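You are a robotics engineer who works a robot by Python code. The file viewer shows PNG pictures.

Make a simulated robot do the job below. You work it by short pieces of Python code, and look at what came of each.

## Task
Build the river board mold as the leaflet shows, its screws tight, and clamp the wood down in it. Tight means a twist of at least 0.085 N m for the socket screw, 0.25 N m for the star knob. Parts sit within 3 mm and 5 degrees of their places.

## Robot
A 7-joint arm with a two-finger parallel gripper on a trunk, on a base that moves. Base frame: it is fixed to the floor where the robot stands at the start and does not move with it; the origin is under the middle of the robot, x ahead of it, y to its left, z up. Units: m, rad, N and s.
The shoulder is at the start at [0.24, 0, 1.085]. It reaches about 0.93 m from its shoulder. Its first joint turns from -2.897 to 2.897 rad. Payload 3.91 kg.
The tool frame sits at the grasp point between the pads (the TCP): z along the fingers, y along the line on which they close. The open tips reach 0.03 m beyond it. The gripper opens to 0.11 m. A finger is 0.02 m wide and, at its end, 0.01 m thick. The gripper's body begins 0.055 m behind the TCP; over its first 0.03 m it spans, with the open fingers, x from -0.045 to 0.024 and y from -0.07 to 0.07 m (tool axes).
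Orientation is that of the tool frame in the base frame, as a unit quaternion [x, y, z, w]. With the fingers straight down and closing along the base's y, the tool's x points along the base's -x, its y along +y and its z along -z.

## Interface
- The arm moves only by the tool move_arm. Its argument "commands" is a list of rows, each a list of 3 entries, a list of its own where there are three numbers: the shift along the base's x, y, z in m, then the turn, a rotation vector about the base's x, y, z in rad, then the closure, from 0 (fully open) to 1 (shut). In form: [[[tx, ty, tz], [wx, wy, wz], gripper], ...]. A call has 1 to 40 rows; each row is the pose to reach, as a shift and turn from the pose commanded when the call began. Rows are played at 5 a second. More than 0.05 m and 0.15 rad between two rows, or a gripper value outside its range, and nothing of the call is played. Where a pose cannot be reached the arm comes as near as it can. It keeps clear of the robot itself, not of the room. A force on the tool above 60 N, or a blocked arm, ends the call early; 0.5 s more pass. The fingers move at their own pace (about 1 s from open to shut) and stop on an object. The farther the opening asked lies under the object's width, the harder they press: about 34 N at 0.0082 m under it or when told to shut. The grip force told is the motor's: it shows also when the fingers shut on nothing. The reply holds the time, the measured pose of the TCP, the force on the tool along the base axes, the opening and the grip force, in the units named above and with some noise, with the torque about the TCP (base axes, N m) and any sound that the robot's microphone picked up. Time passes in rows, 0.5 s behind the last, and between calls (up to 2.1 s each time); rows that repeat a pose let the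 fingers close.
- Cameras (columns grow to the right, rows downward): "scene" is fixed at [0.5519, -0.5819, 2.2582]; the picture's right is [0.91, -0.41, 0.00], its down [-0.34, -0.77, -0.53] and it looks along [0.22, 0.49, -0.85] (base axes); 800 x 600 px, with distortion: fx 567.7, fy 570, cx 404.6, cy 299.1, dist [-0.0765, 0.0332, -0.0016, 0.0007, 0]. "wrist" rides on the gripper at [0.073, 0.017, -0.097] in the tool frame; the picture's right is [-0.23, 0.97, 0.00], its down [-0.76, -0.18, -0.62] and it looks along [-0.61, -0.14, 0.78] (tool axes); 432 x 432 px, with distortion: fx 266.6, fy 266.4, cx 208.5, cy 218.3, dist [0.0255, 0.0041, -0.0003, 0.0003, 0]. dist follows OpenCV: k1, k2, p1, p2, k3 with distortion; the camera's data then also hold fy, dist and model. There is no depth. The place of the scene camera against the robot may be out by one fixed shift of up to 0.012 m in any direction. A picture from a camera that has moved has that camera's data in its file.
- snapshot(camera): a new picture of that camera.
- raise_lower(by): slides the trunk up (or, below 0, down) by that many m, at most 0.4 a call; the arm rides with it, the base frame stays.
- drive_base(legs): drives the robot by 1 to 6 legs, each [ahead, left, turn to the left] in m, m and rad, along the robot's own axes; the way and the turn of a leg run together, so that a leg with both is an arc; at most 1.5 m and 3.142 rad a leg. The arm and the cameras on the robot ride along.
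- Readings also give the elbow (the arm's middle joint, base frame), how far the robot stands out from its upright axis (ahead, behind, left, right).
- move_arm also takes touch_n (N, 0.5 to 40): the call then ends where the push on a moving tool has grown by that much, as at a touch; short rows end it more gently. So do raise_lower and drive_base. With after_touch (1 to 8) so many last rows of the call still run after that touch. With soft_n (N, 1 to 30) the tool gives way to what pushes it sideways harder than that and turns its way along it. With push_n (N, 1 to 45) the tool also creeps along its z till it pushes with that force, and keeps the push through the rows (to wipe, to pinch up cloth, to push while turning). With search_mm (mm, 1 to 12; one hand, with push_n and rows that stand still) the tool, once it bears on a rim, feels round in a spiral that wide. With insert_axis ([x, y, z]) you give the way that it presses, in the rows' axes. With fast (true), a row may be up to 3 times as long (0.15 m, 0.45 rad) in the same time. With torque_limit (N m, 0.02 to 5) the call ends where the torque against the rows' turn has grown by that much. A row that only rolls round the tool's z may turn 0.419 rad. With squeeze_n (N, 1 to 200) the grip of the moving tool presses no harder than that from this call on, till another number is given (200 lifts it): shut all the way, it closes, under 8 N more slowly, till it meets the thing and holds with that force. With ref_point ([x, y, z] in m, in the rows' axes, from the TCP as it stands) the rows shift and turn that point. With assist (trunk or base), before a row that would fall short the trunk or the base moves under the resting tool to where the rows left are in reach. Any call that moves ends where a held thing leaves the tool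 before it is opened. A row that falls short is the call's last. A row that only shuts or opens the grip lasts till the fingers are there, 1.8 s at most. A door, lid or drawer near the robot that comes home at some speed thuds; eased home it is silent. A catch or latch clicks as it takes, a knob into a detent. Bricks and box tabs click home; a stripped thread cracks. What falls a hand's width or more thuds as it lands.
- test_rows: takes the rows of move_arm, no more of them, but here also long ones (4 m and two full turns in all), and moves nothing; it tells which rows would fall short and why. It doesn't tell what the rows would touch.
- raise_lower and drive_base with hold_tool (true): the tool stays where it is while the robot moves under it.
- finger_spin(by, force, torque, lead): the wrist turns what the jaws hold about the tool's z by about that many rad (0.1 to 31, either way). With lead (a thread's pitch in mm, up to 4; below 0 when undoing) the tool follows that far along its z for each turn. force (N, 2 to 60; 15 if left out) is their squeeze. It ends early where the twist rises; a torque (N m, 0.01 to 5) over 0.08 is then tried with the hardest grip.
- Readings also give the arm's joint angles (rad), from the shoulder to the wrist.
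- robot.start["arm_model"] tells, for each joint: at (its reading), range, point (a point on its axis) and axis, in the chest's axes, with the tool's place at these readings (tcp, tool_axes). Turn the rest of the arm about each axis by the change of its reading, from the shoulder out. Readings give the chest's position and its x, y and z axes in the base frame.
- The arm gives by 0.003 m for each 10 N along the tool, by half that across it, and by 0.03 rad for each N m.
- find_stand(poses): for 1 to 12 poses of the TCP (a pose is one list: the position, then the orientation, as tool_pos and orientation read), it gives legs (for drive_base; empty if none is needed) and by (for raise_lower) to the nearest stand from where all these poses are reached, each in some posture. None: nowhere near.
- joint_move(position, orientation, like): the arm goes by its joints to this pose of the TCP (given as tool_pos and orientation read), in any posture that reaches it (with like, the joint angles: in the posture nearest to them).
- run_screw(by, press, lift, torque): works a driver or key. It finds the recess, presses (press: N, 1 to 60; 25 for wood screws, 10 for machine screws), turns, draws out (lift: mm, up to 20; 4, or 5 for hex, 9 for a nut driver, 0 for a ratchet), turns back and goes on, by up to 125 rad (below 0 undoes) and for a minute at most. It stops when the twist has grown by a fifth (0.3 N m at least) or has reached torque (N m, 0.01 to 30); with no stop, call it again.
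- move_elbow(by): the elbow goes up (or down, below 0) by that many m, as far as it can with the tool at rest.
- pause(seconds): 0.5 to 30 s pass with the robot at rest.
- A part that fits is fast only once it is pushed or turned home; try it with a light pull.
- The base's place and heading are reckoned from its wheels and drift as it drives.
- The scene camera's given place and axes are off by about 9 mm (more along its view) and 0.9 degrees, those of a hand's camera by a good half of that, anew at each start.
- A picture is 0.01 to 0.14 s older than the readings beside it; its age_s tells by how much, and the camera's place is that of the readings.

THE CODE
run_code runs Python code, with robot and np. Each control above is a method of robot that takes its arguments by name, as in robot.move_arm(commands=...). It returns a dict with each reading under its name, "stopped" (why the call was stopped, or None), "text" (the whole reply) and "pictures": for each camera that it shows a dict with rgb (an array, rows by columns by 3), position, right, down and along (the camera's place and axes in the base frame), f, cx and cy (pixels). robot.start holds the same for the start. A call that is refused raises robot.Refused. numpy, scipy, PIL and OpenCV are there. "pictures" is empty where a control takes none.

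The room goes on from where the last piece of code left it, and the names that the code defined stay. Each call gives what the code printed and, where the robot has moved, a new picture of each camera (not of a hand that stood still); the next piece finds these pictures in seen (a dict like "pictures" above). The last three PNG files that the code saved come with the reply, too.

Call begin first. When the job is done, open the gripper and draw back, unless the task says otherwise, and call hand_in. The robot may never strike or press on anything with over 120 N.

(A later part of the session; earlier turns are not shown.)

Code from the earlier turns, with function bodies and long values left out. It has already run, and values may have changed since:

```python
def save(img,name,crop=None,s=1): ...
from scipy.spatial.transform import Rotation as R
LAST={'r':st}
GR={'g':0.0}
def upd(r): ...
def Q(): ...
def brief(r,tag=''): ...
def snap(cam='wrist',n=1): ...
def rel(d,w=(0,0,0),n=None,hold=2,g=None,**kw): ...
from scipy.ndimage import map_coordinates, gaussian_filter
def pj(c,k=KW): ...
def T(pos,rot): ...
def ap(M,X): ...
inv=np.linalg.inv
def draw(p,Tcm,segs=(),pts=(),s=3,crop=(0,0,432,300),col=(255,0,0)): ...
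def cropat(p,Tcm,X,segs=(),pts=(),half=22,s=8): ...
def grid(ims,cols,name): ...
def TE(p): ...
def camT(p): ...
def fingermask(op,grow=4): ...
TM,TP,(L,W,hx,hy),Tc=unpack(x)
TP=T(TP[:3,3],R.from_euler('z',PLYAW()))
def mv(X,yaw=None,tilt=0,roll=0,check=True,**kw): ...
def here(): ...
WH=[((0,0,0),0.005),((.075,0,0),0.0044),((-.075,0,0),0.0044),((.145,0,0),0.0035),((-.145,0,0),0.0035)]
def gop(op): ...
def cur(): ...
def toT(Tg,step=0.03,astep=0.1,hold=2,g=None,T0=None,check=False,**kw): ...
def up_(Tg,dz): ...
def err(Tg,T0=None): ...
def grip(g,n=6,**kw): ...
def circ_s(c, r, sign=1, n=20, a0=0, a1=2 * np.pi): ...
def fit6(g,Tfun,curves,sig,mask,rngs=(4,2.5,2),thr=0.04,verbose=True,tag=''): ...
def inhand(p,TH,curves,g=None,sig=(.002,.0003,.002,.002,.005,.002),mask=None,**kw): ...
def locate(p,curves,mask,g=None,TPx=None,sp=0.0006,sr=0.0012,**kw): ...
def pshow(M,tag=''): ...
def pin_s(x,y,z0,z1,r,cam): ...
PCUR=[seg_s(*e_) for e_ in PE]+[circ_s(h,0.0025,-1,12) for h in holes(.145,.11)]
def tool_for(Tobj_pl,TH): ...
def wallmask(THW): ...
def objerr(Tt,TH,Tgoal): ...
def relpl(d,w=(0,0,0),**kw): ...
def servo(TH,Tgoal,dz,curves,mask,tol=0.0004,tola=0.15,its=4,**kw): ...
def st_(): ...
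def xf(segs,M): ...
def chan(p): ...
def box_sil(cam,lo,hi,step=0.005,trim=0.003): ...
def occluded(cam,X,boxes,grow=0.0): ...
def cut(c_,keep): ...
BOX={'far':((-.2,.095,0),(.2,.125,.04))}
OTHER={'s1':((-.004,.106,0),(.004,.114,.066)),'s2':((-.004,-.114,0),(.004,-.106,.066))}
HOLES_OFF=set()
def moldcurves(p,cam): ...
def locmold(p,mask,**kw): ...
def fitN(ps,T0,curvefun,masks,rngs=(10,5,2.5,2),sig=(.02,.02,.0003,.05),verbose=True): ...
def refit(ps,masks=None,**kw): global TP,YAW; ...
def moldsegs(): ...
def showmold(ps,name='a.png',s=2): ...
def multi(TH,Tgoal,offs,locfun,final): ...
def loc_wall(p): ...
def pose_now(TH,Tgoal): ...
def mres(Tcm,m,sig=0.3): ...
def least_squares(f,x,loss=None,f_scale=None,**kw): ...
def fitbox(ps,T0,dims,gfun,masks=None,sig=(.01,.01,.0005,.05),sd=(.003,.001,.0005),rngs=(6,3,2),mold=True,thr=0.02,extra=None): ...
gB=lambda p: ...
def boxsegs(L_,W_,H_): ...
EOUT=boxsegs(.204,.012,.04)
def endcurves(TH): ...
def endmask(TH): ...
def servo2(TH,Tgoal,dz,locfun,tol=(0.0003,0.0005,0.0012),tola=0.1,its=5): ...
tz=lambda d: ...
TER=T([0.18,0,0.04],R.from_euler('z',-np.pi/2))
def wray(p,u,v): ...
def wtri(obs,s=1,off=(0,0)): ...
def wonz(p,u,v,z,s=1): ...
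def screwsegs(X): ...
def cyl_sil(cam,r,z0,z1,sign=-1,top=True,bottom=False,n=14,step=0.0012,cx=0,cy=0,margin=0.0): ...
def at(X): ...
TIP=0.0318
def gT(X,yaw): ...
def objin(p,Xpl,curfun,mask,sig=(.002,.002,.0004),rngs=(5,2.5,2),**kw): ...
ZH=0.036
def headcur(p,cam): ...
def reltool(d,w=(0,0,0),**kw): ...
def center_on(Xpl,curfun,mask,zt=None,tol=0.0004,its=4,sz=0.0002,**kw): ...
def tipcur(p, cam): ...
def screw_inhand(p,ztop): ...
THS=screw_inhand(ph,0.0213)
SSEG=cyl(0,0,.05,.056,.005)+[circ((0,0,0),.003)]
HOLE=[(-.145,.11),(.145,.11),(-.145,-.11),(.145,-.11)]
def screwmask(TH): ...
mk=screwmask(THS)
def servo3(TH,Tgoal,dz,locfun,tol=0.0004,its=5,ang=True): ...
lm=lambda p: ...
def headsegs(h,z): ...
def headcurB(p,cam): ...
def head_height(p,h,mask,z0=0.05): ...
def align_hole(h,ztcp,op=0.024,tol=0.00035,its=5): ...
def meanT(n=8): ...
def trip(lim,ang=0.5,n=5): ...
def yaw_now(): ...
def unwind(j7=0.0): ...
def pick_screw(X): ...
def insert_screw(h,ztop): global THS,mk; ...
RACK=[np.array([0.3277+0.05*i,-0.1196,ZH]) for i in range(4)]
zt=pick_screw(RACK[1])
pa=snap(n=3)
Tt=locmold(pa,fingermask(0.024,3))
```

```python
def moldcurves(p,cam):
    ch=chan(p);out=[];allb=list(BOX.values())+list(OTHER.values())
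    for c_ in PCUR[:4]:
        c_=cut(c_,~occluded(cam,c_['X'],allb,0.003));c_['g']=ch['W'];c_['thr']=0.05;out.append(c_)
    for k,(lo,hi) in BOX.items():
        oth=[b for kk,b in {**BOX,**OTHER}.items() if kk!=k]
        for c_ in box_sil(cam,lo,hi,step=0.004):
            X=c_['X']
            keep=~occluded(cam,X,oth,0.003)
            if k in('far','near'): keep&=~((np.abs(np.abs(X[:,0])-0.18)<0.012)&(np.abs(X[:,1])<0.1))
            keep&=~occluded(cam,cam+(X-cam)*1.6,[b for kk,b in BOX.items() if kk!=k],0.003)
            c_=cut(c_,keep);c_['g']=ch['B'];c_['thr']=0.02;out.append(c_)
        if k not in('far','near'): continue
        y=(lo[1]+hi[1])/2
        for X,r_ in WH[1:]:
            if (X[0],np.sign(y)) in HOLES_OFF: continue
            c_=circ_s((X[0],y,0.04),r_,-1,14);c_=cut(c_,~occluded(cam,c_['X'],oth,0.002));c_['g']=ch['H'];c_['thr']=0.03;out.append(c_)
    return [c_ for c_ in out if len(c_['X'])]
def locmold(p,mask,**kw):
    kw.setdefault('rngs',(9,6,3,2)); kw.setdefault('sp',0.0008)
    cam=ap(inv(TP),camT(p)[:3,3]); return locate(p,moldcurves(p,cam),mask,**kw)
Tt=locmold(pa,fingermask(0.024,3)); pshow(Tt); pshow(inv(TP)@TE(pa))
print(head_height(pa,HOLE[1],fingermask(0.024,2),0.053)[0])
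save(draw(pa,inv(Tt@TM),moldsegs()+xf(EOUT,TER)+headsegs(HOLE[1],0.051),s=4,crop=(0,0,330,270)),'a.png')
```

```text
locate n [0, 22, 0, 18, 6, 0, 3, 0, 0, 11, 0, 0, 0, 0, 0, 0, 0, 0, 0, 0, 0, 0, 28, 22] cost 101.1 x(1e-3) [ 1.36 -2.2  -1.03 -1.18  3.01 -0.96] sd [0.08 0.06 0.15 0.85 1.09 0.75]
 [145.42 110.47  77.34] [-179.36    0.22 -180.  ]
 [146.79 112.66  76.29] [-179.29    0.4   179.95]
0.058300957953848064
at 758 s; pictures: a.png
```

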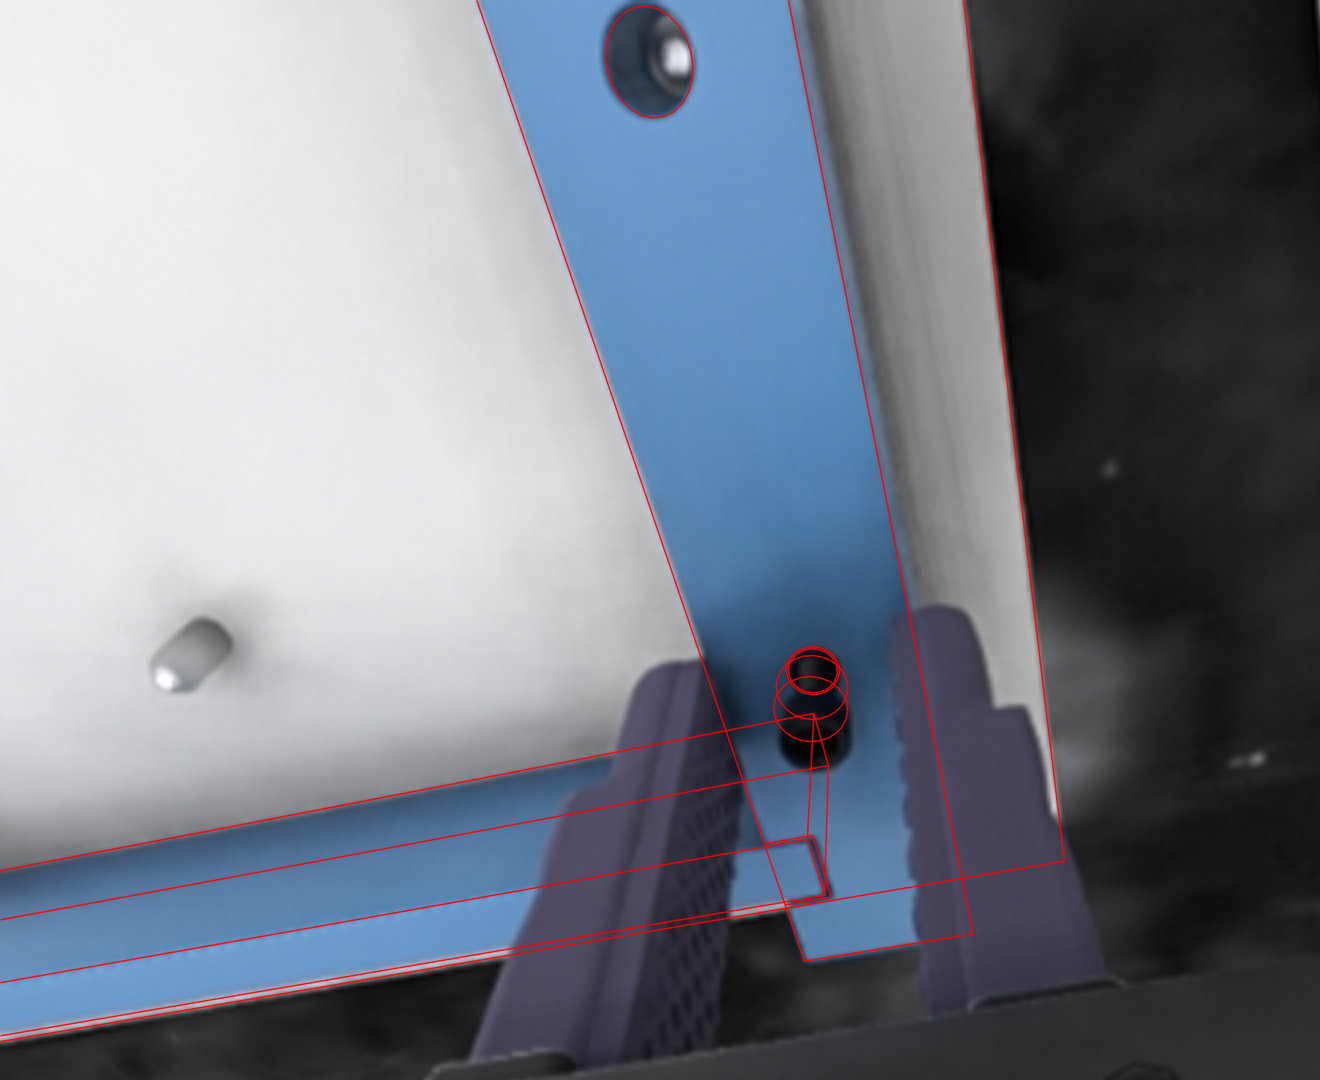

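```python
def square(k=0.6):
    M=inv(TP)@cur(); z=M[:3,2]; w=np.cross(z,[0,0,-1]); relpl((0,0,0),k*w,hold=2)
square(0.7)
p,Tt=align_hole(HOLE[1],0.056-0.0075+TIP)
grip(1.0,n=6)
for k in range(3):
    r=relpl((0,0,-0.002),n=3,hold=3,touch_n=4); p=snap(); Tt=locmold(p,fingermask(0.009,3),verbose=False); print(r['contact_force'],r.get('mean force'),r['stopped'] is not None,(Tt[:3,3]*1000).round(2))
    if r['stopped']: break
```

```text
axis err mm [ 0.52  0.02 -2.79] tilt [-0.17 -0.33]
  axis err mm [-0.76 -0.09 -0.41] tilt [-0.16 -0.32]
  axis err mm [-0.6   0.38 -0.37] tilt [-0.16 -0.32]
  axis err mm [ 0.09 -0.2  -0.21] tilt [-0.15 -0.33]
 t 762.6 pos [0.9063, 0.1947, 0.9569] q [0.655, 0.756, -0.002, 0.0] F [0.0, -0.4, -0.1] T [-0.02, -0.01, -0.01] open 0.0087 gf 34.0 stopped None
    ['mean force: [0.03, 0.03, 0.02]', "joints allow a turn about the tool's z of: [3.84, -2.094]"]
[-0.2, -0.7, -0.2] [-0.81, -0.17, 3.82] True [145.37 110.22  80.36]
at 764 s; pictures: scene, wrist
```

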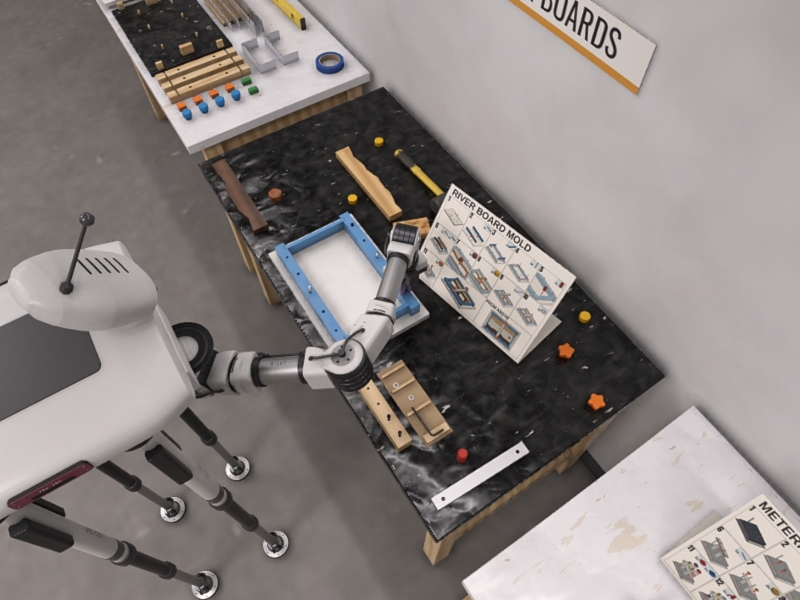

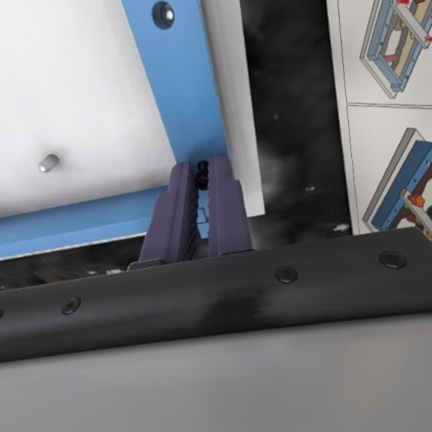

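```python
def spin(by,torque=None,force=15,lead=1.0):
    kw=dict(by=by,force=force,lead=lead)
    if torque: kw['torque']=torque
    r=upd(robot.finger_spin(**kw)); brief(r,'spin'); return r
def showhead(h,z0,op=0.016,name='a.png'):
    p=snap(n=3); z,Tt=head_height(p,h,fingermask(op,1),z0); print('head z',round(z*1000,2)); pshow(Tt,'tool')
    save(cropat(p,inv(Tt@TM),(*h,0.048),headsegs(h,z),half=25,s=14),name); return z,Tt
spin(12.6); z,Tt=showhead(HOLE[1],0.054)
```

```text
spin t 801.9 pos [0.9055, 0.1952, 0.955] q [0.742, -0.671, -0.002, 0.004] F [0.6, -0.1, 0.0] T [0.01, 0.0, 0.01] open 0.0171 gf 0.1 stopped None
    ['mean force: [0.08, 0.29, -0.11]', 'fingers rolled: 12.601', 'strokes: 5']
head z 54.0
tool [145.74 109.91  77.34] [179.57  -0.23  -2.23]
at 802 s; pictures: scene, wrist, a.png
```

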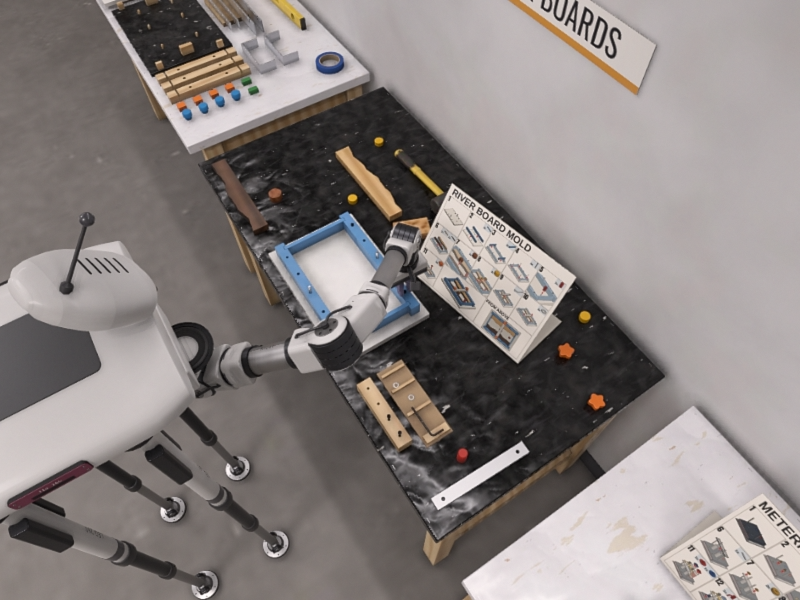

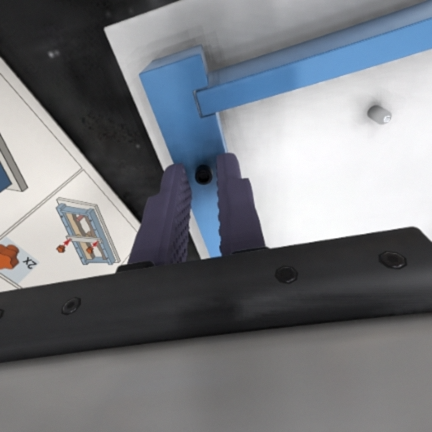

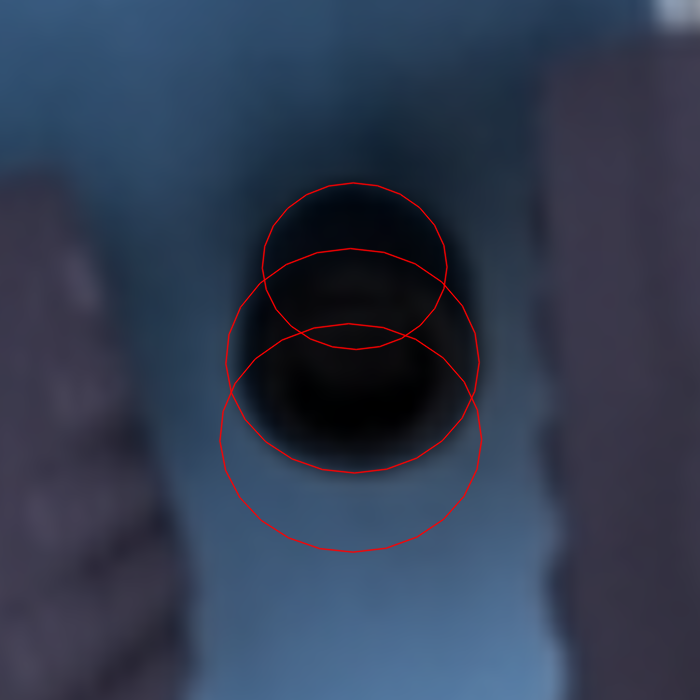

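```python
def head_height(p,h,mask=None,z0=None,op=None):
    op=LAST['r']['opening'] if op is None else op
    Tt=locmold(p,fingermask(op,3),verbose=False); Tc=inv(Tt@TM); cam=(Tt@TM)[:3,3]; g=gaussian_filter(chan(p)['H'],0.5)
    a=np.arctan2(h[1]-cam[1],h[0]-cam[0]); zs=np.arange(0.040,0.062,0.0001); sc=[]
    an=a+np.linspace(-0.7,0.7,9); u=np.stack([np.cos(an),np.sin(an),0*an],1)
    for z in zs:
        o=pj(ap(Tc,np.array([*h,z])+0.0053*u)); i=pj(ap(Tc,np.array([*h,z])+0.0043*u))
        sc.append((map_coordinates(g,[o[:,1],o[:,0]],order=1)-map_coordinates(g,[i[:,1],i[:,0]],order=1)).mean())
    return zs[int(np.argmax(sc))],Tt
def drive_screw(h,maxcalls=4):
    for k in range(maxcalls):
        z,Tt=showhead(h,None)
        zt=max(z-0.0052,0.0408)+TIP
        square(0.6); align_hole(h,zt,op=0.016,its=3)
        r=spin(31,0.16)
        if 'stopped:' in r['text'] or r['stopped']: break
    return showhead(h,None)
drive_screw(HOLE[1])
```

```text
head z 48.3
tool [145.74 109.92  77.33] [179.57  -0.23  -2.24]
  axis err mm [ 0.73 -0.33  2.5 ] tilt [ 0.18 -0.39]
  axis err mm [ 0.69 -0.42  2.61] tilt [ 0.38 -0.37]
  axis err mm [ 0.67 -0.3   2.36] tilt [ 0.41 -0.37]
spin t 868.5 pos [0.905, 0.1934, 0.9549] q [-0.601, 0.799, 0.005, 0.001] F [-0.3, -1.1, -1.0] T [0.02, 0.0, 0.01] open 0.016 gf 0.1 stopped None
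    ['mean force: [0.18, 0.35, 0.2]', 'fingers rolled: 19.199', 'strokes: 7']
head z 44.6
tool [146.76 109.13  74.88] [179.6    0.42 -24.34]
  axis err mm [ 1.72 -0.96  1.88] tilt [ 0.11 -0.03]
  axis err mm [ 1.7  -0.91  1.78] tilt [ 0.27 -0.15]
  axis err mm [ 1.59 -0.97  1.69] tilt [ 0.5  -0.18]
spin t 911.0 pos [0.9031, 0.1951, 0.9541] q [0.988, -0.152, 0.001, 0.0] F [0.5, -0.2, 0.3] T [-0.01, 0.01, 0.02] open 0.015 gf 0.0 stopped it turns too hard, or the strokes slip, at about 0.15 N m
    ['mean force: [-0.25, 0.0, 0.08]', 'fingers rolled: 4.049', 'strokes: 5', 'stopped: it turns too hard, or the strokes slip, at about 0.15 N m']
head z 45.1
tool [144.93 108.47  75.09] [-179.8    -0.11   64.2 ]
at 911 s; pictures: scene, wrist, a.png
```

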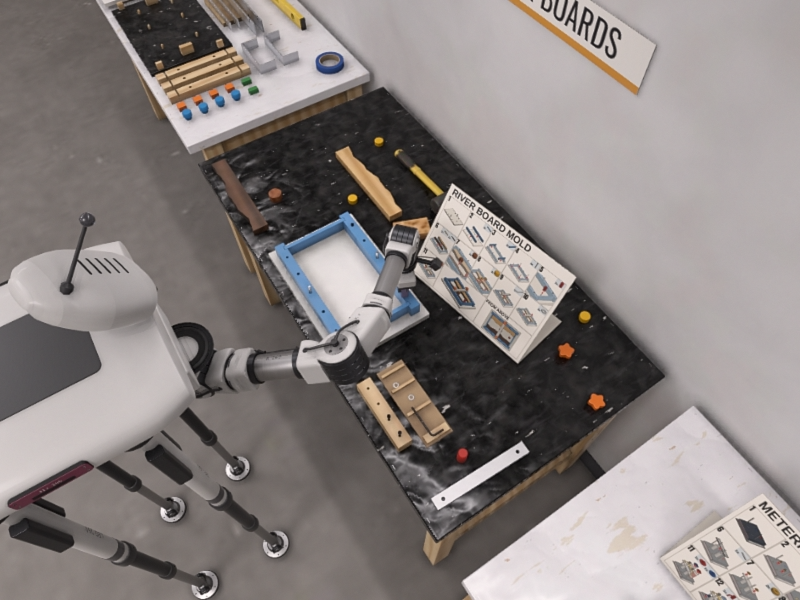

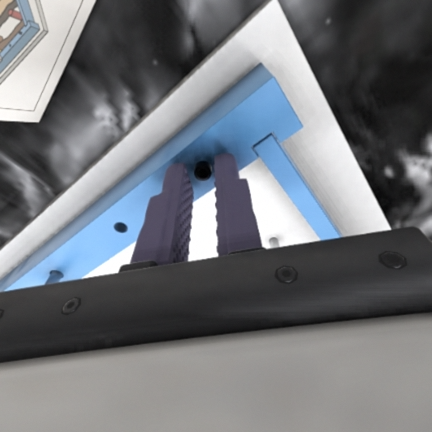

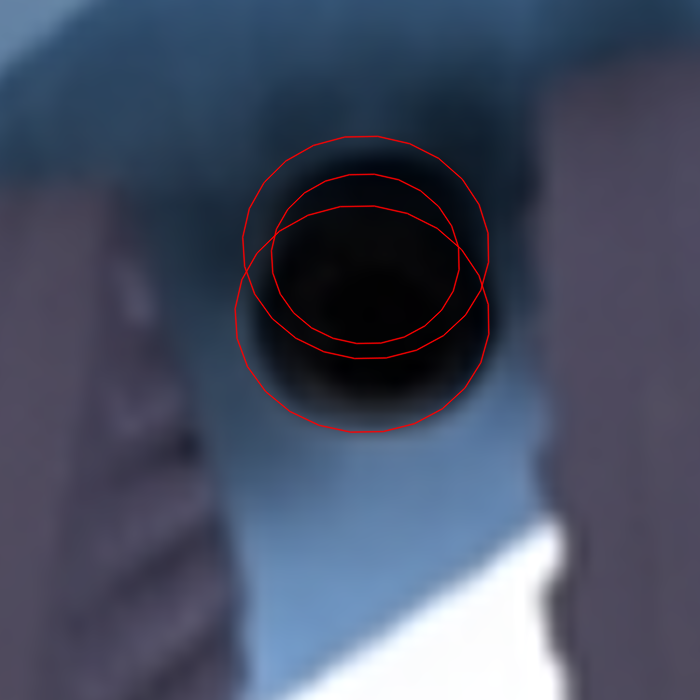

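```python
print(LAST['r']['text'])
grip(gop(0.024),n=4)
for d in [(0,0,0.003),(0,0,0.003),(0,0.002,0),(0,0,-0.003),(0,0,-0.003),(0,0,-0.002)]:
    r=relpl(d,hold=3,touch_n=5); p=snap(); Tt=locmold(p,fingermask(0.024,3),verbose=False)
    print(d,(here()*1000).round(1),(Tt[:3,3]*1000).round(1),np.degrees(Tt[:2,2]).round(2),r.get('mean force'),r['joint angles'],r['stopped'],r['trunk travel left (down, up)'])
```

```text
time_s: 911.0
tool_pos: [0.9031, 0.1951, 0.9541]
orientation: [0.988, -0.152, 0.001, 0.0]
contact_force: [0.5, -0.2, 0.3]
mean force: [-0.25, 0.0, 0.08]
torque: [-0.01, 0.01, 0.02]
opening: 0.015
gripper_force: 0.0
joint angles: [0.733, 1.892, -1.726, 1.51, -1.239, 1.442, 1.178]
elbow: [0.6454, -0.0592, 1.1918]
trunk travel left (down, up): [-0.599, 0.083]
robot x, y, heading: [0.1034, 0.0714, 0.141]
stands out: [0.893, 0.34, 0.34, 0.34]
chest position: [0.2438, 0.0895, 1.0846]
chest axes: [[0.99, 0.1413, 0.0], [-0.1413, 0.99, 0.0], [0.0, 0.0, 1.0]]
fingers rolled: 4.049
strokes: 5
stopped: it turns too hard, or the strokes slip, at about 0.15 N m
 t 912.2 pos [0.9031, 0.1951, 0.9541] q [0.988, -0.152, 0.001, 0.0] F [0.1, -0.1, -0.3] T [0.01, -0.01, 0.01] open 0.024 gf 0.1 stopped None
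    ['mean force: [-0.11, 0.21, 0.18]', "joints allow a turn about the tool's z of: [1.92, -4.189]"]
(0, 0, 0.003) [145.  108.5  77.1] [145.  108.3  78.6] [-0.1   0.24] [-0.03, 0.44, -0.15] [0.733, 1.895, -1.723, 1.508, -1.236, 1.447, 1.176] None [-0.599, 0.083]
(0, 0, 0.003) [144.8 109.6  81.3] [145.  108.3  81.7] [-0.05  0.21] [0.07, -0.06, 0.13] [0.733, 1.901, -1.719, 1.506, -1.232, 1.45, 1.175] None [-0.599, 0.083]
(0, 0.002, 0) [145.2 112.1  80.8] [145.3 110.6  82. ] [-0.13  0.25] [0.24, -0.46, 0.06] [0.728, 1.899, -1.721, 1.496, -1.232, 1.452, 1.171] None [-0.599, 0.083]
(0, 0, -0.003) [144.2 111.2  76.9] [145.2 110.7  78.5] [-0.12  0.18] [0.21, -0.09, -0.01] [0.728, 1.894, -1.724, 1.499, -1.236, 1.447, 1.171] None [-0.599, 0.083]
(0, 0, -0.003) [145.3 111.   74. ] [145.1 110.8  75.4] [-0.1   0.18] [0.37, 0.13, 0.07] [0.728, 1.89, -1.728, 1.499, -1.239, 1.443, 1.173] None [-0.599, 0.083]
(0, 0, -0.002) [145.9 111.3  71.3] [145.1 110.7  73.4] [-0.11  0.28] [-0.4, 0.0, -0.04] [0.728, 1.888, -1.73, 1.501, -1.243, 1.44, 1.175] None [-0.599, 0.083]
at 918 s; pictures: scene, wrist
```

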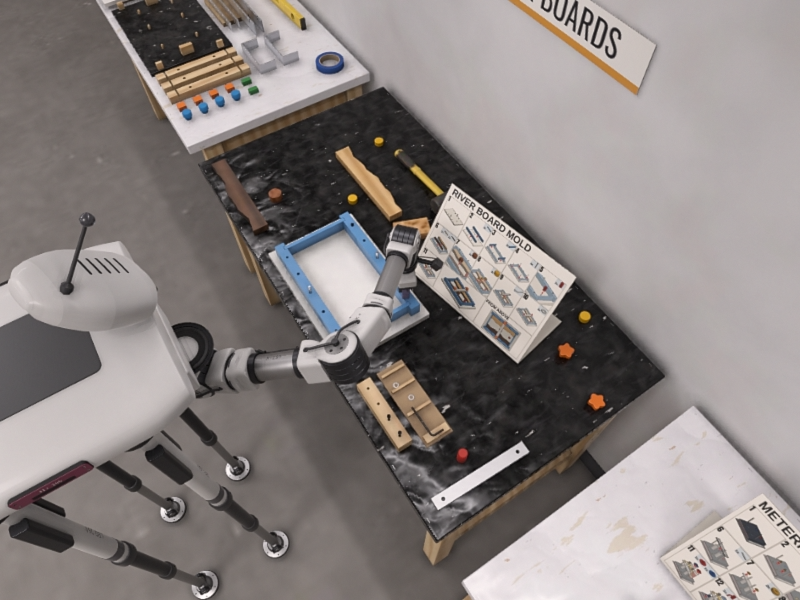

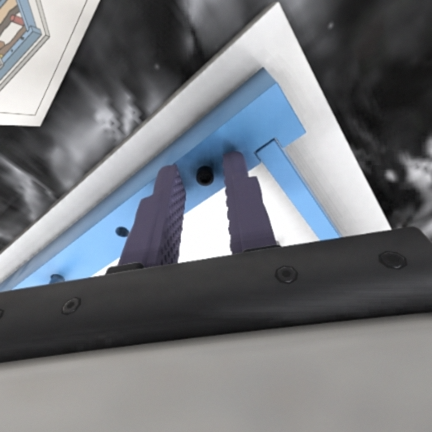

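```python
def spin(by,torque=None,force=15,lead=1.0):
    kw=dict(by=by,force=force,lead=lead)
    if torque: kw['torque']=torque
    r=upd(robot.finger_spin(**kw)); brief(r,'spin'); GR['g']=gop(r['opening']); return r
def check_screw(h,lims=(0.09,0.10,0.11,0.12)):
    res=[]
    for lim in lims:
        GR['g']=gop(0.018); rel((0,0,0),hold=3)
        if LAST['r']['joint angles'][6]>1.3: rel((0,0,0),(0,0,1.6),n=4,hold=2)
        align_hole(h,0.0726,op=0.018,its=2)
        GR['g']=1.0; r=rel((0,0,0),hold=4); t=trip(lim,0.6,6); res.append((lim,t[0]!='-'))
    GR['g']=gop(0.024); rel((0,0,0),hold=4); print('tripped',res); return res
align_hole(HOLE[1],0.0726,its=3)
spin(8,0.16); showhead(HOLE[1],None); check_screw(HOLE[1])
```

```text
axis err mm [0.07 0.86 0.87] tilt [-0.11  0.28]
  axis err mm [-0.44  0.11  1.  ] tilt [-0.2   0.23]
  axis err mm [-0.47  0.07 -0.03] tilt [-0.13  0.25]
spin t 949.9 pos [0.9053, 0.1938, 0.9498] q [0.931, 0.364, 0.0, -0.001] F [0.7, 0.1, -0.4] T [-0.05, 0.01, -0.01] open 0.0165 gf 0.1 stopped it turns too hard, or the strokes slip, at about 0.13 N m
    ['mean force: [-0.02, 0.06, -0.08]', 'fingers rolled: 1.78', 'strokes: 5', 'stopped: it turns too hard, or the strokes slip, at about 0.13 N m']
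head z 43.8
tool [145.15 110.26  72.23] [-179.85   -0.17  124.53]
  axis err mm [ 0.04  0.29 -0.37] tilt [-0.22  0.05]
  axis err mm [ 0.11  0.39 -0.33] tilt [-0.21 -0.05]
  axis err mm [ 0.1   0.38 -0.34] tilt [-0.21 -0.05]
  axis err mm [ 0.36  0.09 -0.48] tilt [-0.1   0.03]
  axis err mm [ 0.38  0.11 -0.46] tilt [-0.11  0.03]
  axis err mm [ 0.59 -0.04  0.79] tilt [-0.36  0.  ]
  axis err mm [-0.17  0.52 -0.97] tilt [-0.4  -0.02]
tripped [(0.09, True), (0.1, True), (0.11, False), (0.12, True)]
at 972 s; pictures: scene, wrist, a.png
```

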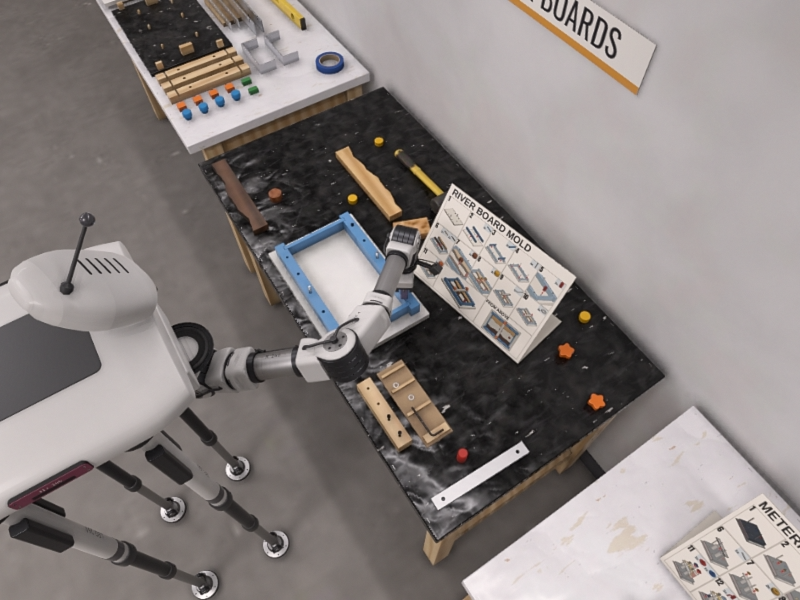

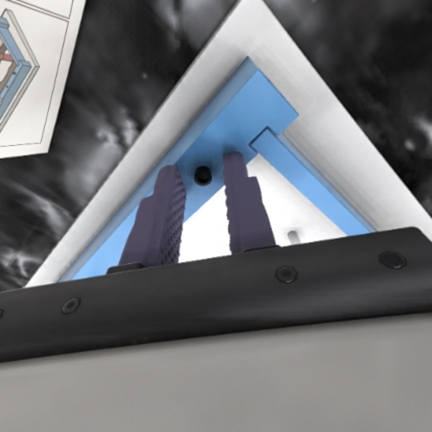

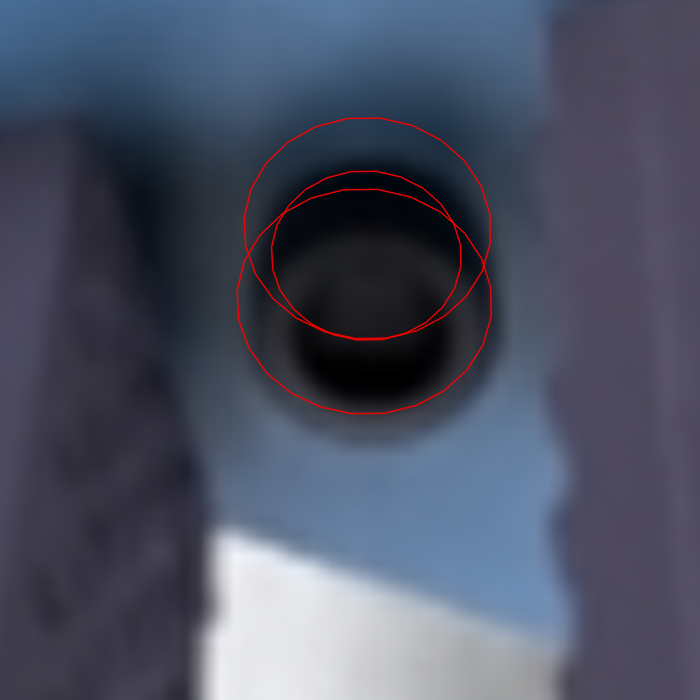

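```python
zt=pick_screw(RACK[2]); d=insert_screw(HOLE[2],zt)
```

```text
in tool mm [-0.64 -0.9  41.42] plate [ 427.2 -119.9   36. ] tilt [ 0.05 -0.09]
  in tool mm [ 0.8   0.05 41.2 ] plate [ 427.3 -119.5   36. ] tilt [ 0.09 -0.14]
  in tool mm [ 0.75  0.02 41.15] plate [ 427.3 -119.5   36. ] tilt [ 0.09 -0.14]
  in tool mm [-0.11  0.66 24.64] plate [ 428.  -119.5   36. ] tilt [ 0.08 -0.06]
  in tool mm [ 0.47 -0.25 24.85] plate [ 428.3 -120.3   36. ] tilt [ 0.04 -0.03]
 t 985.3 pos [0.7168, -0.1188, 0.9399] q [0.656, 0.755, -0.001, 0.0] F [0.2, -0.2, 0.5] T [0.03, 0.04, 0.0] open 0.0088 gf 34.3 stopped None
    ['mean force: [0.05, 0.19, 0.21]', "joints allow a turn about the tool's z of: [4.014, -1.745]"]
screw n [10, 22, 22, 6] cost 2.6 x(1e-3) [-0.38 -0.19 -0.1  -2.9   3.09] sd [0.26 0.13 0.4  3.   2.96]
tip in tool [ 0.55 -0.35 80.95] head [ 0.38 -0.19 24.95]
  obj-goal mm [-1.02 -0.89  6.99] deg [ 0.24 -0.26  0.17]
  obj-goal mm [0.16 1.2  1.1 ] deg [ 0.28 -0.29  0.21]
  obj-goal mm [-0.39  0.54  0.82] deg [ 0.16 -0.29  0.21]
  obj-goal mm [ 0.52 -0.13 -0.69] deg [ 0.22 -0.24  0.17]
  obj-goal mm [ 0.51 -0.12 -0.67] deg [ 0.22 -0.23  0.18]
  obj-goal mm [ 0.3  -0.06 -8.74] deg [ 0.18 -0.31  0.2 ]
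  obj-goal mm [  0.32   0.18 -35.9 ] deg [ 0.29 -0.31  0.31]
 t 1005.2 pos [0.6464, 0.4493, 0.9555] q [0.653, 0.757, 0.0, 0.005] F [-0.1, -0.1, 0.7] T [-0.02, -0.02, -0.02] open 0.0088 gf 34.1 stopped stopped in row 7: the force on the tool changed by as much as was asked; the commanded pose now lies on the row's line, as far along as the tool got
    ["joints allow a turn about the tool's z of: [2.967, -2.967]", "stopped in row 7: the force on the tool changed by as much as was asked; the commanded pose now lies on the row's line, as far along as the tool got"]
  obj-goal mm [  0.17  -0.01 -40.71] deg [ 0.22 -0.29  0.28]
at 1005 s; pictures: scene, wrist, a.png
```

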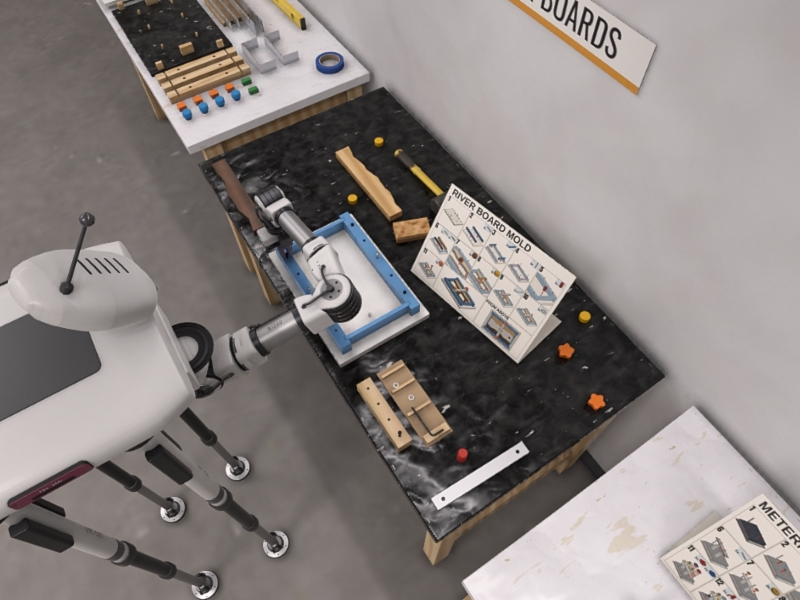

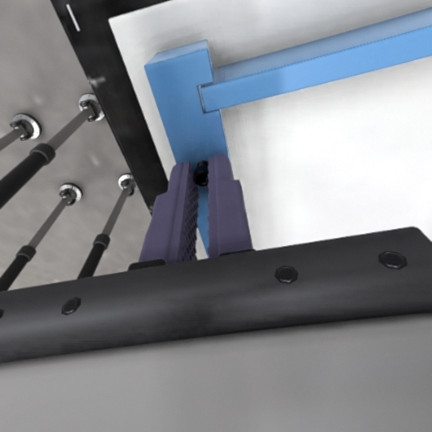

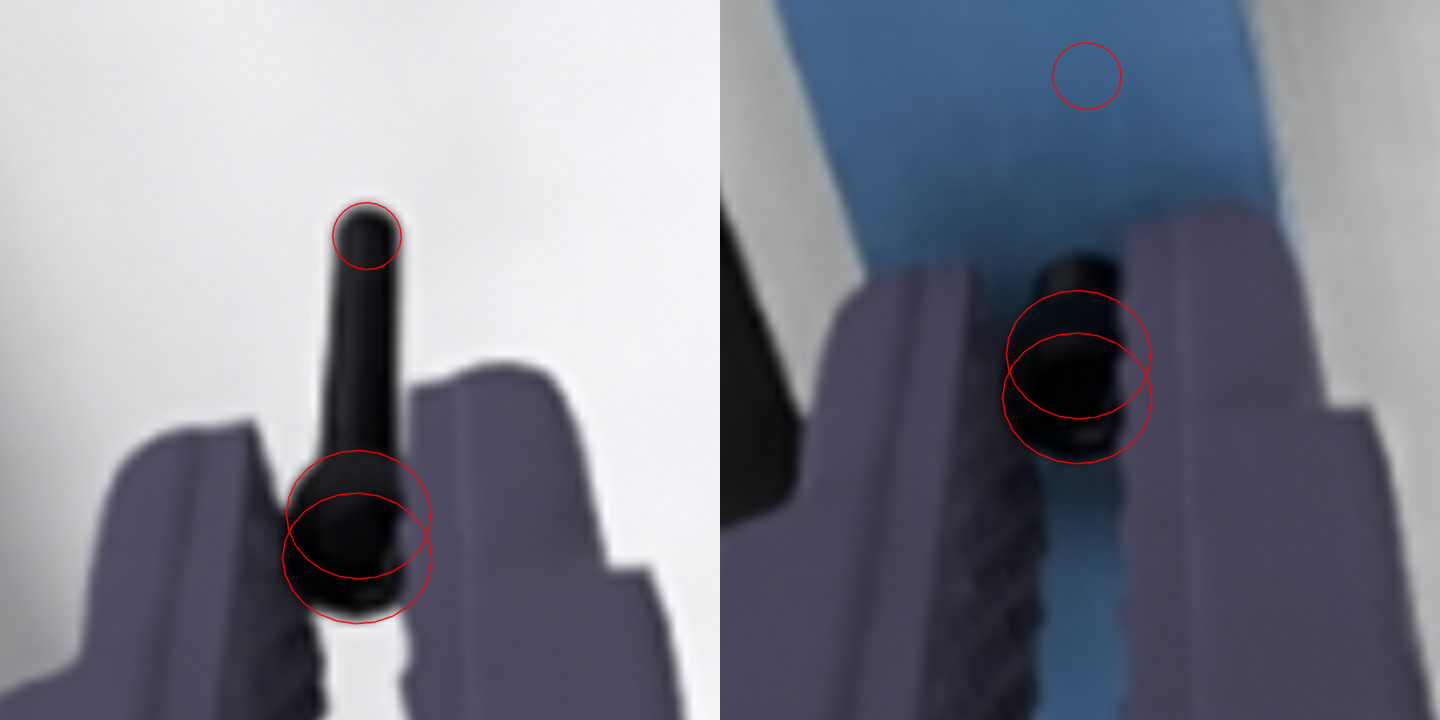

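```python
h=HOLE[2]; HOLES_OFF.add((-.145,-1.0))
grip(gop(0.018),n=4); align_hole(h,0.056-0.0085+TIP,op=0.018,its=3)
spin(6.3); z,Tt=showhead(h,None)
```

```text
t 1006.5 pos [0.6464, 0.4493, 0.9555] q [0.653, 0.757, 0.0, 0.005] F [-0.1, -0.9, 0.4] T [0.01, 0.02, 0.0] open 0.0176 gf 0.1 stopped None
    ['mean force: [0.16, -0.15, 0.08]', "joints allow a turn about the tool's z of: [2.967, -2.967]"]
  axis err mm [ 0.28 -0.06  0.92] tilt [0.48 0.4 ]
  axis err mm [ 0.27 -0.11 -0.11] tilt [0.46 0.42]
spin t 1033.1 pos [0.6467, 0.4502, 0.9553] q [0.665, 0.746, 0.0, 0.004] F [0.7, 0.1, -0.4] T [-0.02, 0.02, 0.0] open 0.0161 gf 0.0 stopped None
    ['mean force: [-0.13, 0.01, 0.14]', 'fingers rolled: 6.301', 'strokes: 4']
head z 51.1
tool [-145.56 -109.55   77.14] [179.66   0.38 178.51]
at 1033 s; pictures: scene, wrist, a.png
```

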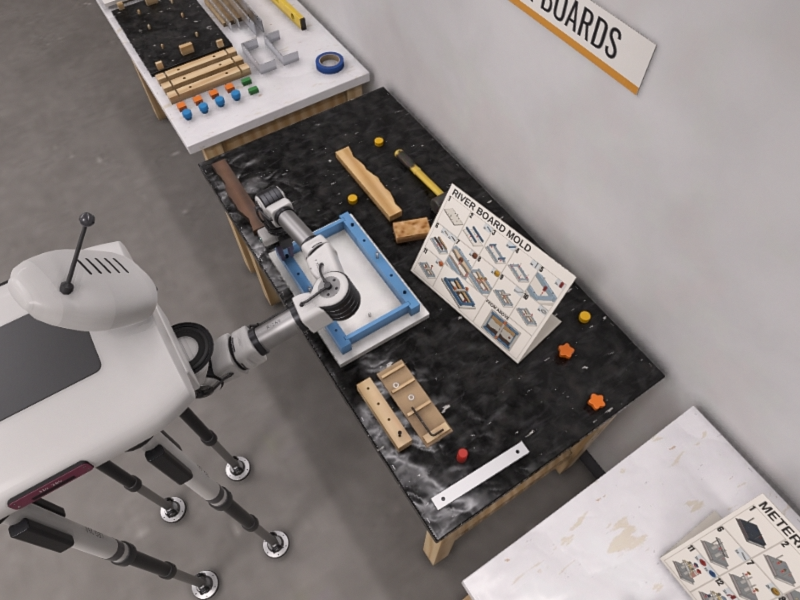

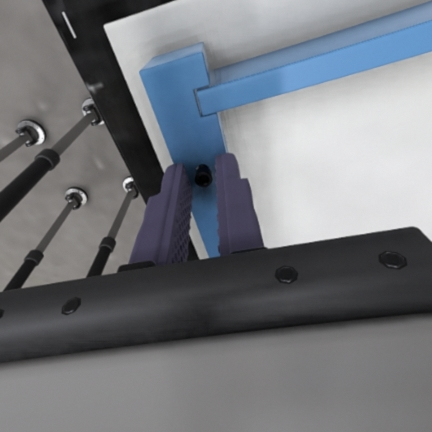

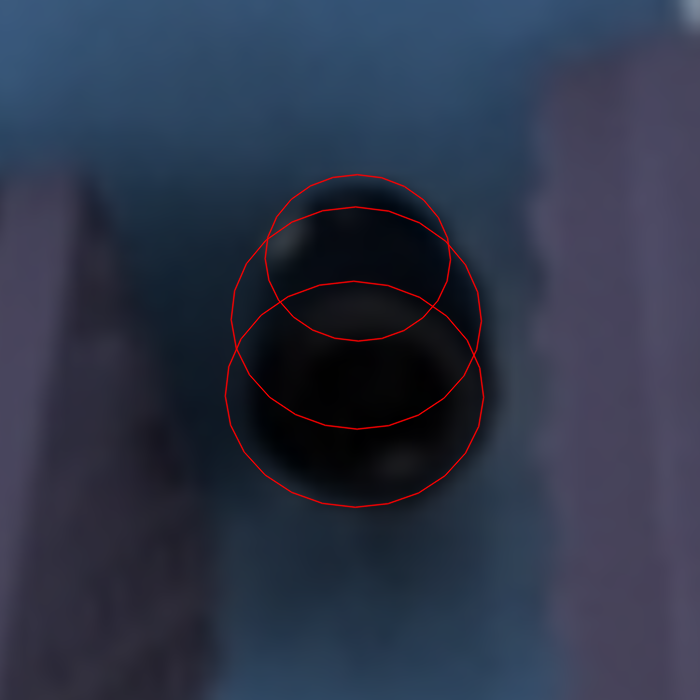

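```python
def drive_screw(h,maxcalls=5):
    for k in range(maxcalls):
        z,Tt=showhead(h,None)
        zt=max(z-0.0052,0.0408)+TIP
        square(0.6); align_hole(h,zt,op=0.016,its=3)
        r=spin(31,0.16)
        if r['stopped']: break
    return showhead(h,None)
drive_screw(h); check_screw(h)
```

```text
head z 51.1
tool [-145.56 -109.55   77.16] [179.65   0.39 178.51]
  axis err mm [-0.35  0.51 -0.81] tilt [0.37 0.33]
  axis err mm [-0.27  0.38  0.05] tilt [0.36 0.34]
  axis err mm [0.01 0.34 0.58] tilt [0.43 0.34]
spin t 1101.4 pos [0.6455, 0.4494, 0.9539] q [0.891, -0.455, -0.004, -0.002] F [-0.6, 0.6, 0.0] T [-0.02, 0.02, 0.03] open 0.0171 gf 0.1 stopped None
    ['mean force: [0.21, 0.03, 0.17]', 'fingers rolled: 21.468', 'strokes: 8']
head z 46.3
tool [-144.47 -109.27   75.83] [179.85   0.43  27.61]
  axis err mm [0.53 0.54 3.07] tilt [ 0.33 -0.13]
  axis err mm [ 0.21  0.64 -0.22] tilt [ 0.27 -0.26]
  axis err mm [-0.21 -0.33 -0.34] tilt [ 0.28 -0.2 ]
spin t 1164.6 pos [0.6445, 0.4499, 0.9502] q [0.999, 0.046, 0.004, -0.002] F [0.7, 0.5, 1.1] T [0.02, -0.01, 0.0] open 0.0163 gf 0.1 stopped None
    ['mean force: [0.11, -0.07, -0.17]', 'fingers rolled: 11.537', 'strokes: 7']
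head z 44.3
tool [-144.75 -109.53   72.11] [-179.86   -0.57   87.  ]
  axis err mm [ 0.21  0.37 -0.61] tilt [0.25 0.25]
  axis err mm [ 0.21  1.11 -0.5 ] tilt [0.24 0.3 ]
  axis err mm [ 0.11 -0.86 -0.19] tilt [0.2  0.25]
spin t 1225.4 pos [0.6476, 0.4499, 0.9501] q [0.886, -0.463, 0.002, -0.002] F [0.4, 0.8, 0.6] T [0.0, 0.0, 0.02] open 0.0157 gf 0.0 stopped None
    ['mean force: [-0.94, -0.51, 0.13]', 'fingers rolled: 16.755', 'strokes: 6']
head z 45.0
tool [-144.04 -107.71   72.17] [-179.81   -0.19   26.57]
  axis err mm [ 1.9   2.07 -0.19] tilt [0.02 0.27]
  axis err mm [-0.92 -0.25  0.17] tilt [-0.01  0.22]
  axis err mm [-0.19  0.02 -0.43] tilt [0.04 0.15]
spin t 1287.1 pos [0.6461, 0.4486, 0.9496] q [0.885, -0.465, 0.003, -0.002] F [0.1, -0.7, -0.3] T [0.02, 0.02, -0.05] open 0.0157 gf 0.1 stopped None
    ['mean force: [0.11, -0.08, 0.16]', 'fingers rolled: 15.708', 'strokes: 6']
head z 45.1
tool [-144.04 -109.28   72.05] [-179.82   -0.36   26.36]
  axis err mm [ 1.24  1.05 -0.46] tilt [0.24 0.32]
  axis err mm [ 0.2  -0.58  0.9 ] tilt [0.15 0.37]
  axis err mm [-0.47 -0.18 -0.26] tilt [0.19 0.31]
spin t 1349.9 pos [0.6455, 0.4497, 0.9487] q [0.885, -0.466, 0.005, 0.003] F [0.6, 0.6, 2.6] T [0.0, 0.0, 0.01] open 0.0162 gf 0.0 stopped None
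    ['mean force: [-0.2, -0.42, 1.45]', 'fingers rolled: 15.708', 'strokes: 6']
head z 45.1
tool [-144.45 -109.16   72.27] [179.8   -0.8   26.16]
  axis err mm [-0.5   1.8  -0.39] tilt [0.09 0.75]
  axis err mm [ 0.59 -0.06 -0.5 ] tilt [0.06 0.74]
  axis err mm [ 0.55 -0.11 -0.44] tilt [0.06 0.81]
  axis err mm [ 0.57 -0.11 -0.45] tilt [0.06 0.81]
  axis err mm [-0.43 -0.48  0.74] tilt [-0.74  0.29]
  axis err mm [-0.21 -0.67  0.37] tilt [-0.74  0.29]
  axis err mm [0.31 0.7  0.53] tilt [-0.64  0.75]
  axis err mm [-0.29 -0.22  0.46] tilt [-0.67  0.71]
tripped [(0.09, True), (0.1, False), (0.11, True), (0.12, True)]
at 1374 s; pictures: scene, wrist, a.png
```

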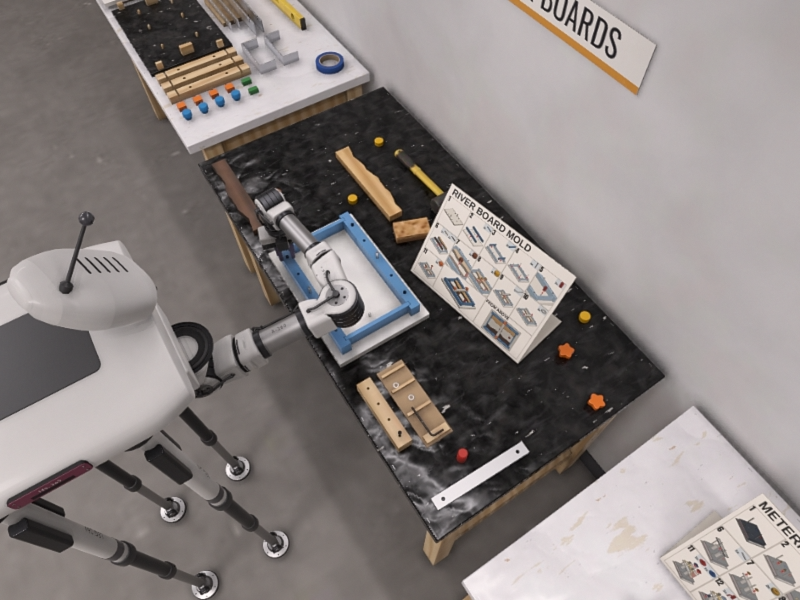

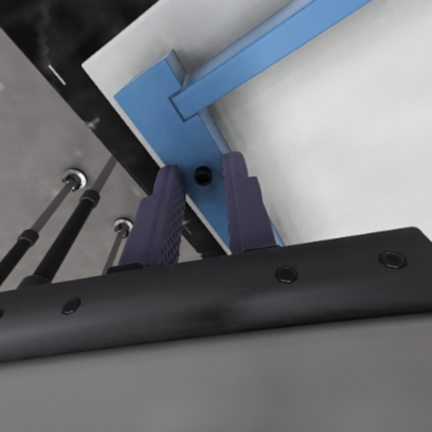

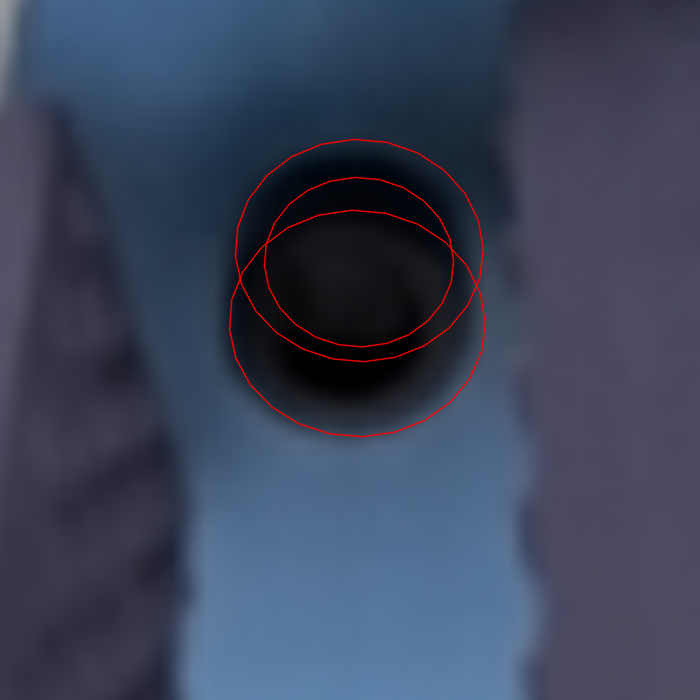

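```python
square(0.7); align_hole(h,0.0728,op=0.024,its=3); spin(5,0.16,force=34)
grip(gop(0.024),n=3)
zt=pick_screw(RACK[3]); d=insert_screw(HOLE[3],zt)
```

```text
axis err mm [-0.11  0.79 -0.13] tilt [-0.39  0.36]
  axis err mm [-0.73 -0.16  0.16] tilt [-0.32  0.4 ]
  axis err mm [ 0.11 -0.64  0.29] tilt [-0.35  0.38]
spin t 1395.4 pos [0.6448, 0.4495, 0.9498] q [0.975, -0.223, 0.001, -0.003] F [1.2, 0.2, 2.5] T [-0.03, 0.0, -0.02] open 0.0163 gf 0.0 stopped None
    ['mean force: [0.22, 0.56, 0.87]', 'fingers rolled: 4.992', 'strokes: 3']
 t 1396.5 pos [0.6448, 0.4494, 0.9498] q [0.975, -0.223, 0.001, -0.003] F [-0.3, 0.7, 0.0] T [0.01, 0.01, 0.02] open 0.0244 gf 0.0 stopped None
    ['mean force: [0.43, 0.02, 0.73]', "joints allow a turn about the tool's z of: [0.873, -5.236]"]
  in tool mm [-0.68 -0.85 38.79] plate [ 477.3 -119.4   36. ] tilt [ 0.42 -0.19]
  in tool mm [-0.07 -0.14 39.54] plate [ 478.3 -118.3   36. ] tilt [ 0.49 -0.18]
  in tool mm [-0.61 -0.69 24.21] plate [ 478.2 -119.2   36. ] tilt [ 0.47 -0.22]
  in tool mm [-0.07 -0.08 24.96] plate [ 477.3 -119.7   36. ] tilt [ 0.39 -0.22]
 t 1411.5 pos [0.7241, -0.1662, 0.9399] q [0.656, 0.755, -0.004, 0.002] F [-0.3, -0.6, -0.2] T [-0.03, -0.02, 0.01] open 0.0087 gf 33.8 stopped None
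    ['mean force: [0.05, -0.09, -0.01]', "joints allow a turn about the tool's z of: [4.189, -1.571]"]
screw n [10, 22, 22, 6] cost 2.7 x(1e-3) [-0.03 -0.18  0.31  5.2  11.41] sd [0.26 0.13 0.4  3.01 2.98]
tip in tool [ 0.66  0.11 80.64] head [ 0.03 -0.18 24.65]
  obj-goal mm [-0.38 -0.75  5.79] deg [-0.2   0.25  0.4 ]
  obj-goal mm [0.41 0.26 0.49] deg [ 0.01 -0.06  0.43]
  obj-goal mm [0.65 0.44 0.79] deg [ 0.08 -0.09  0.38]
  obj-goal mm [ 0.15 -0.46 -0.46] deg [ 0.11 -0.13  0.4 ]
  obj-goal mm [-0.76  0.15 -0.38] deg [ 0.1  -0.09  0.4 ]
  obj-goal mm [-0.65  0.34 -1.53] deg [ 0.1  -0.13  0.42]
 t 1426.0 pos [0.6864, 0.1638, 0.9959] q [0.653, 0.758, -0.008, 0.006] F [-0.1, -0.8, 0.2] T [0.02, 0.0, -0.01] open 0.0087 gf 33.9 stopped stopped in row 5: the force on the tool changed by as much as was asked; the commanded pose now lies on the row's line, as far along as the tool got
    ["joints allow a turn about the tool's z of: [1.396, -2.618]", "stopped in row 5: the force on the tool changed by as much as was asked; the commanded pose now lies on the row's line, as far along as the tool got"]
at 1426 s; pictures: scene, wrist, a.png
```

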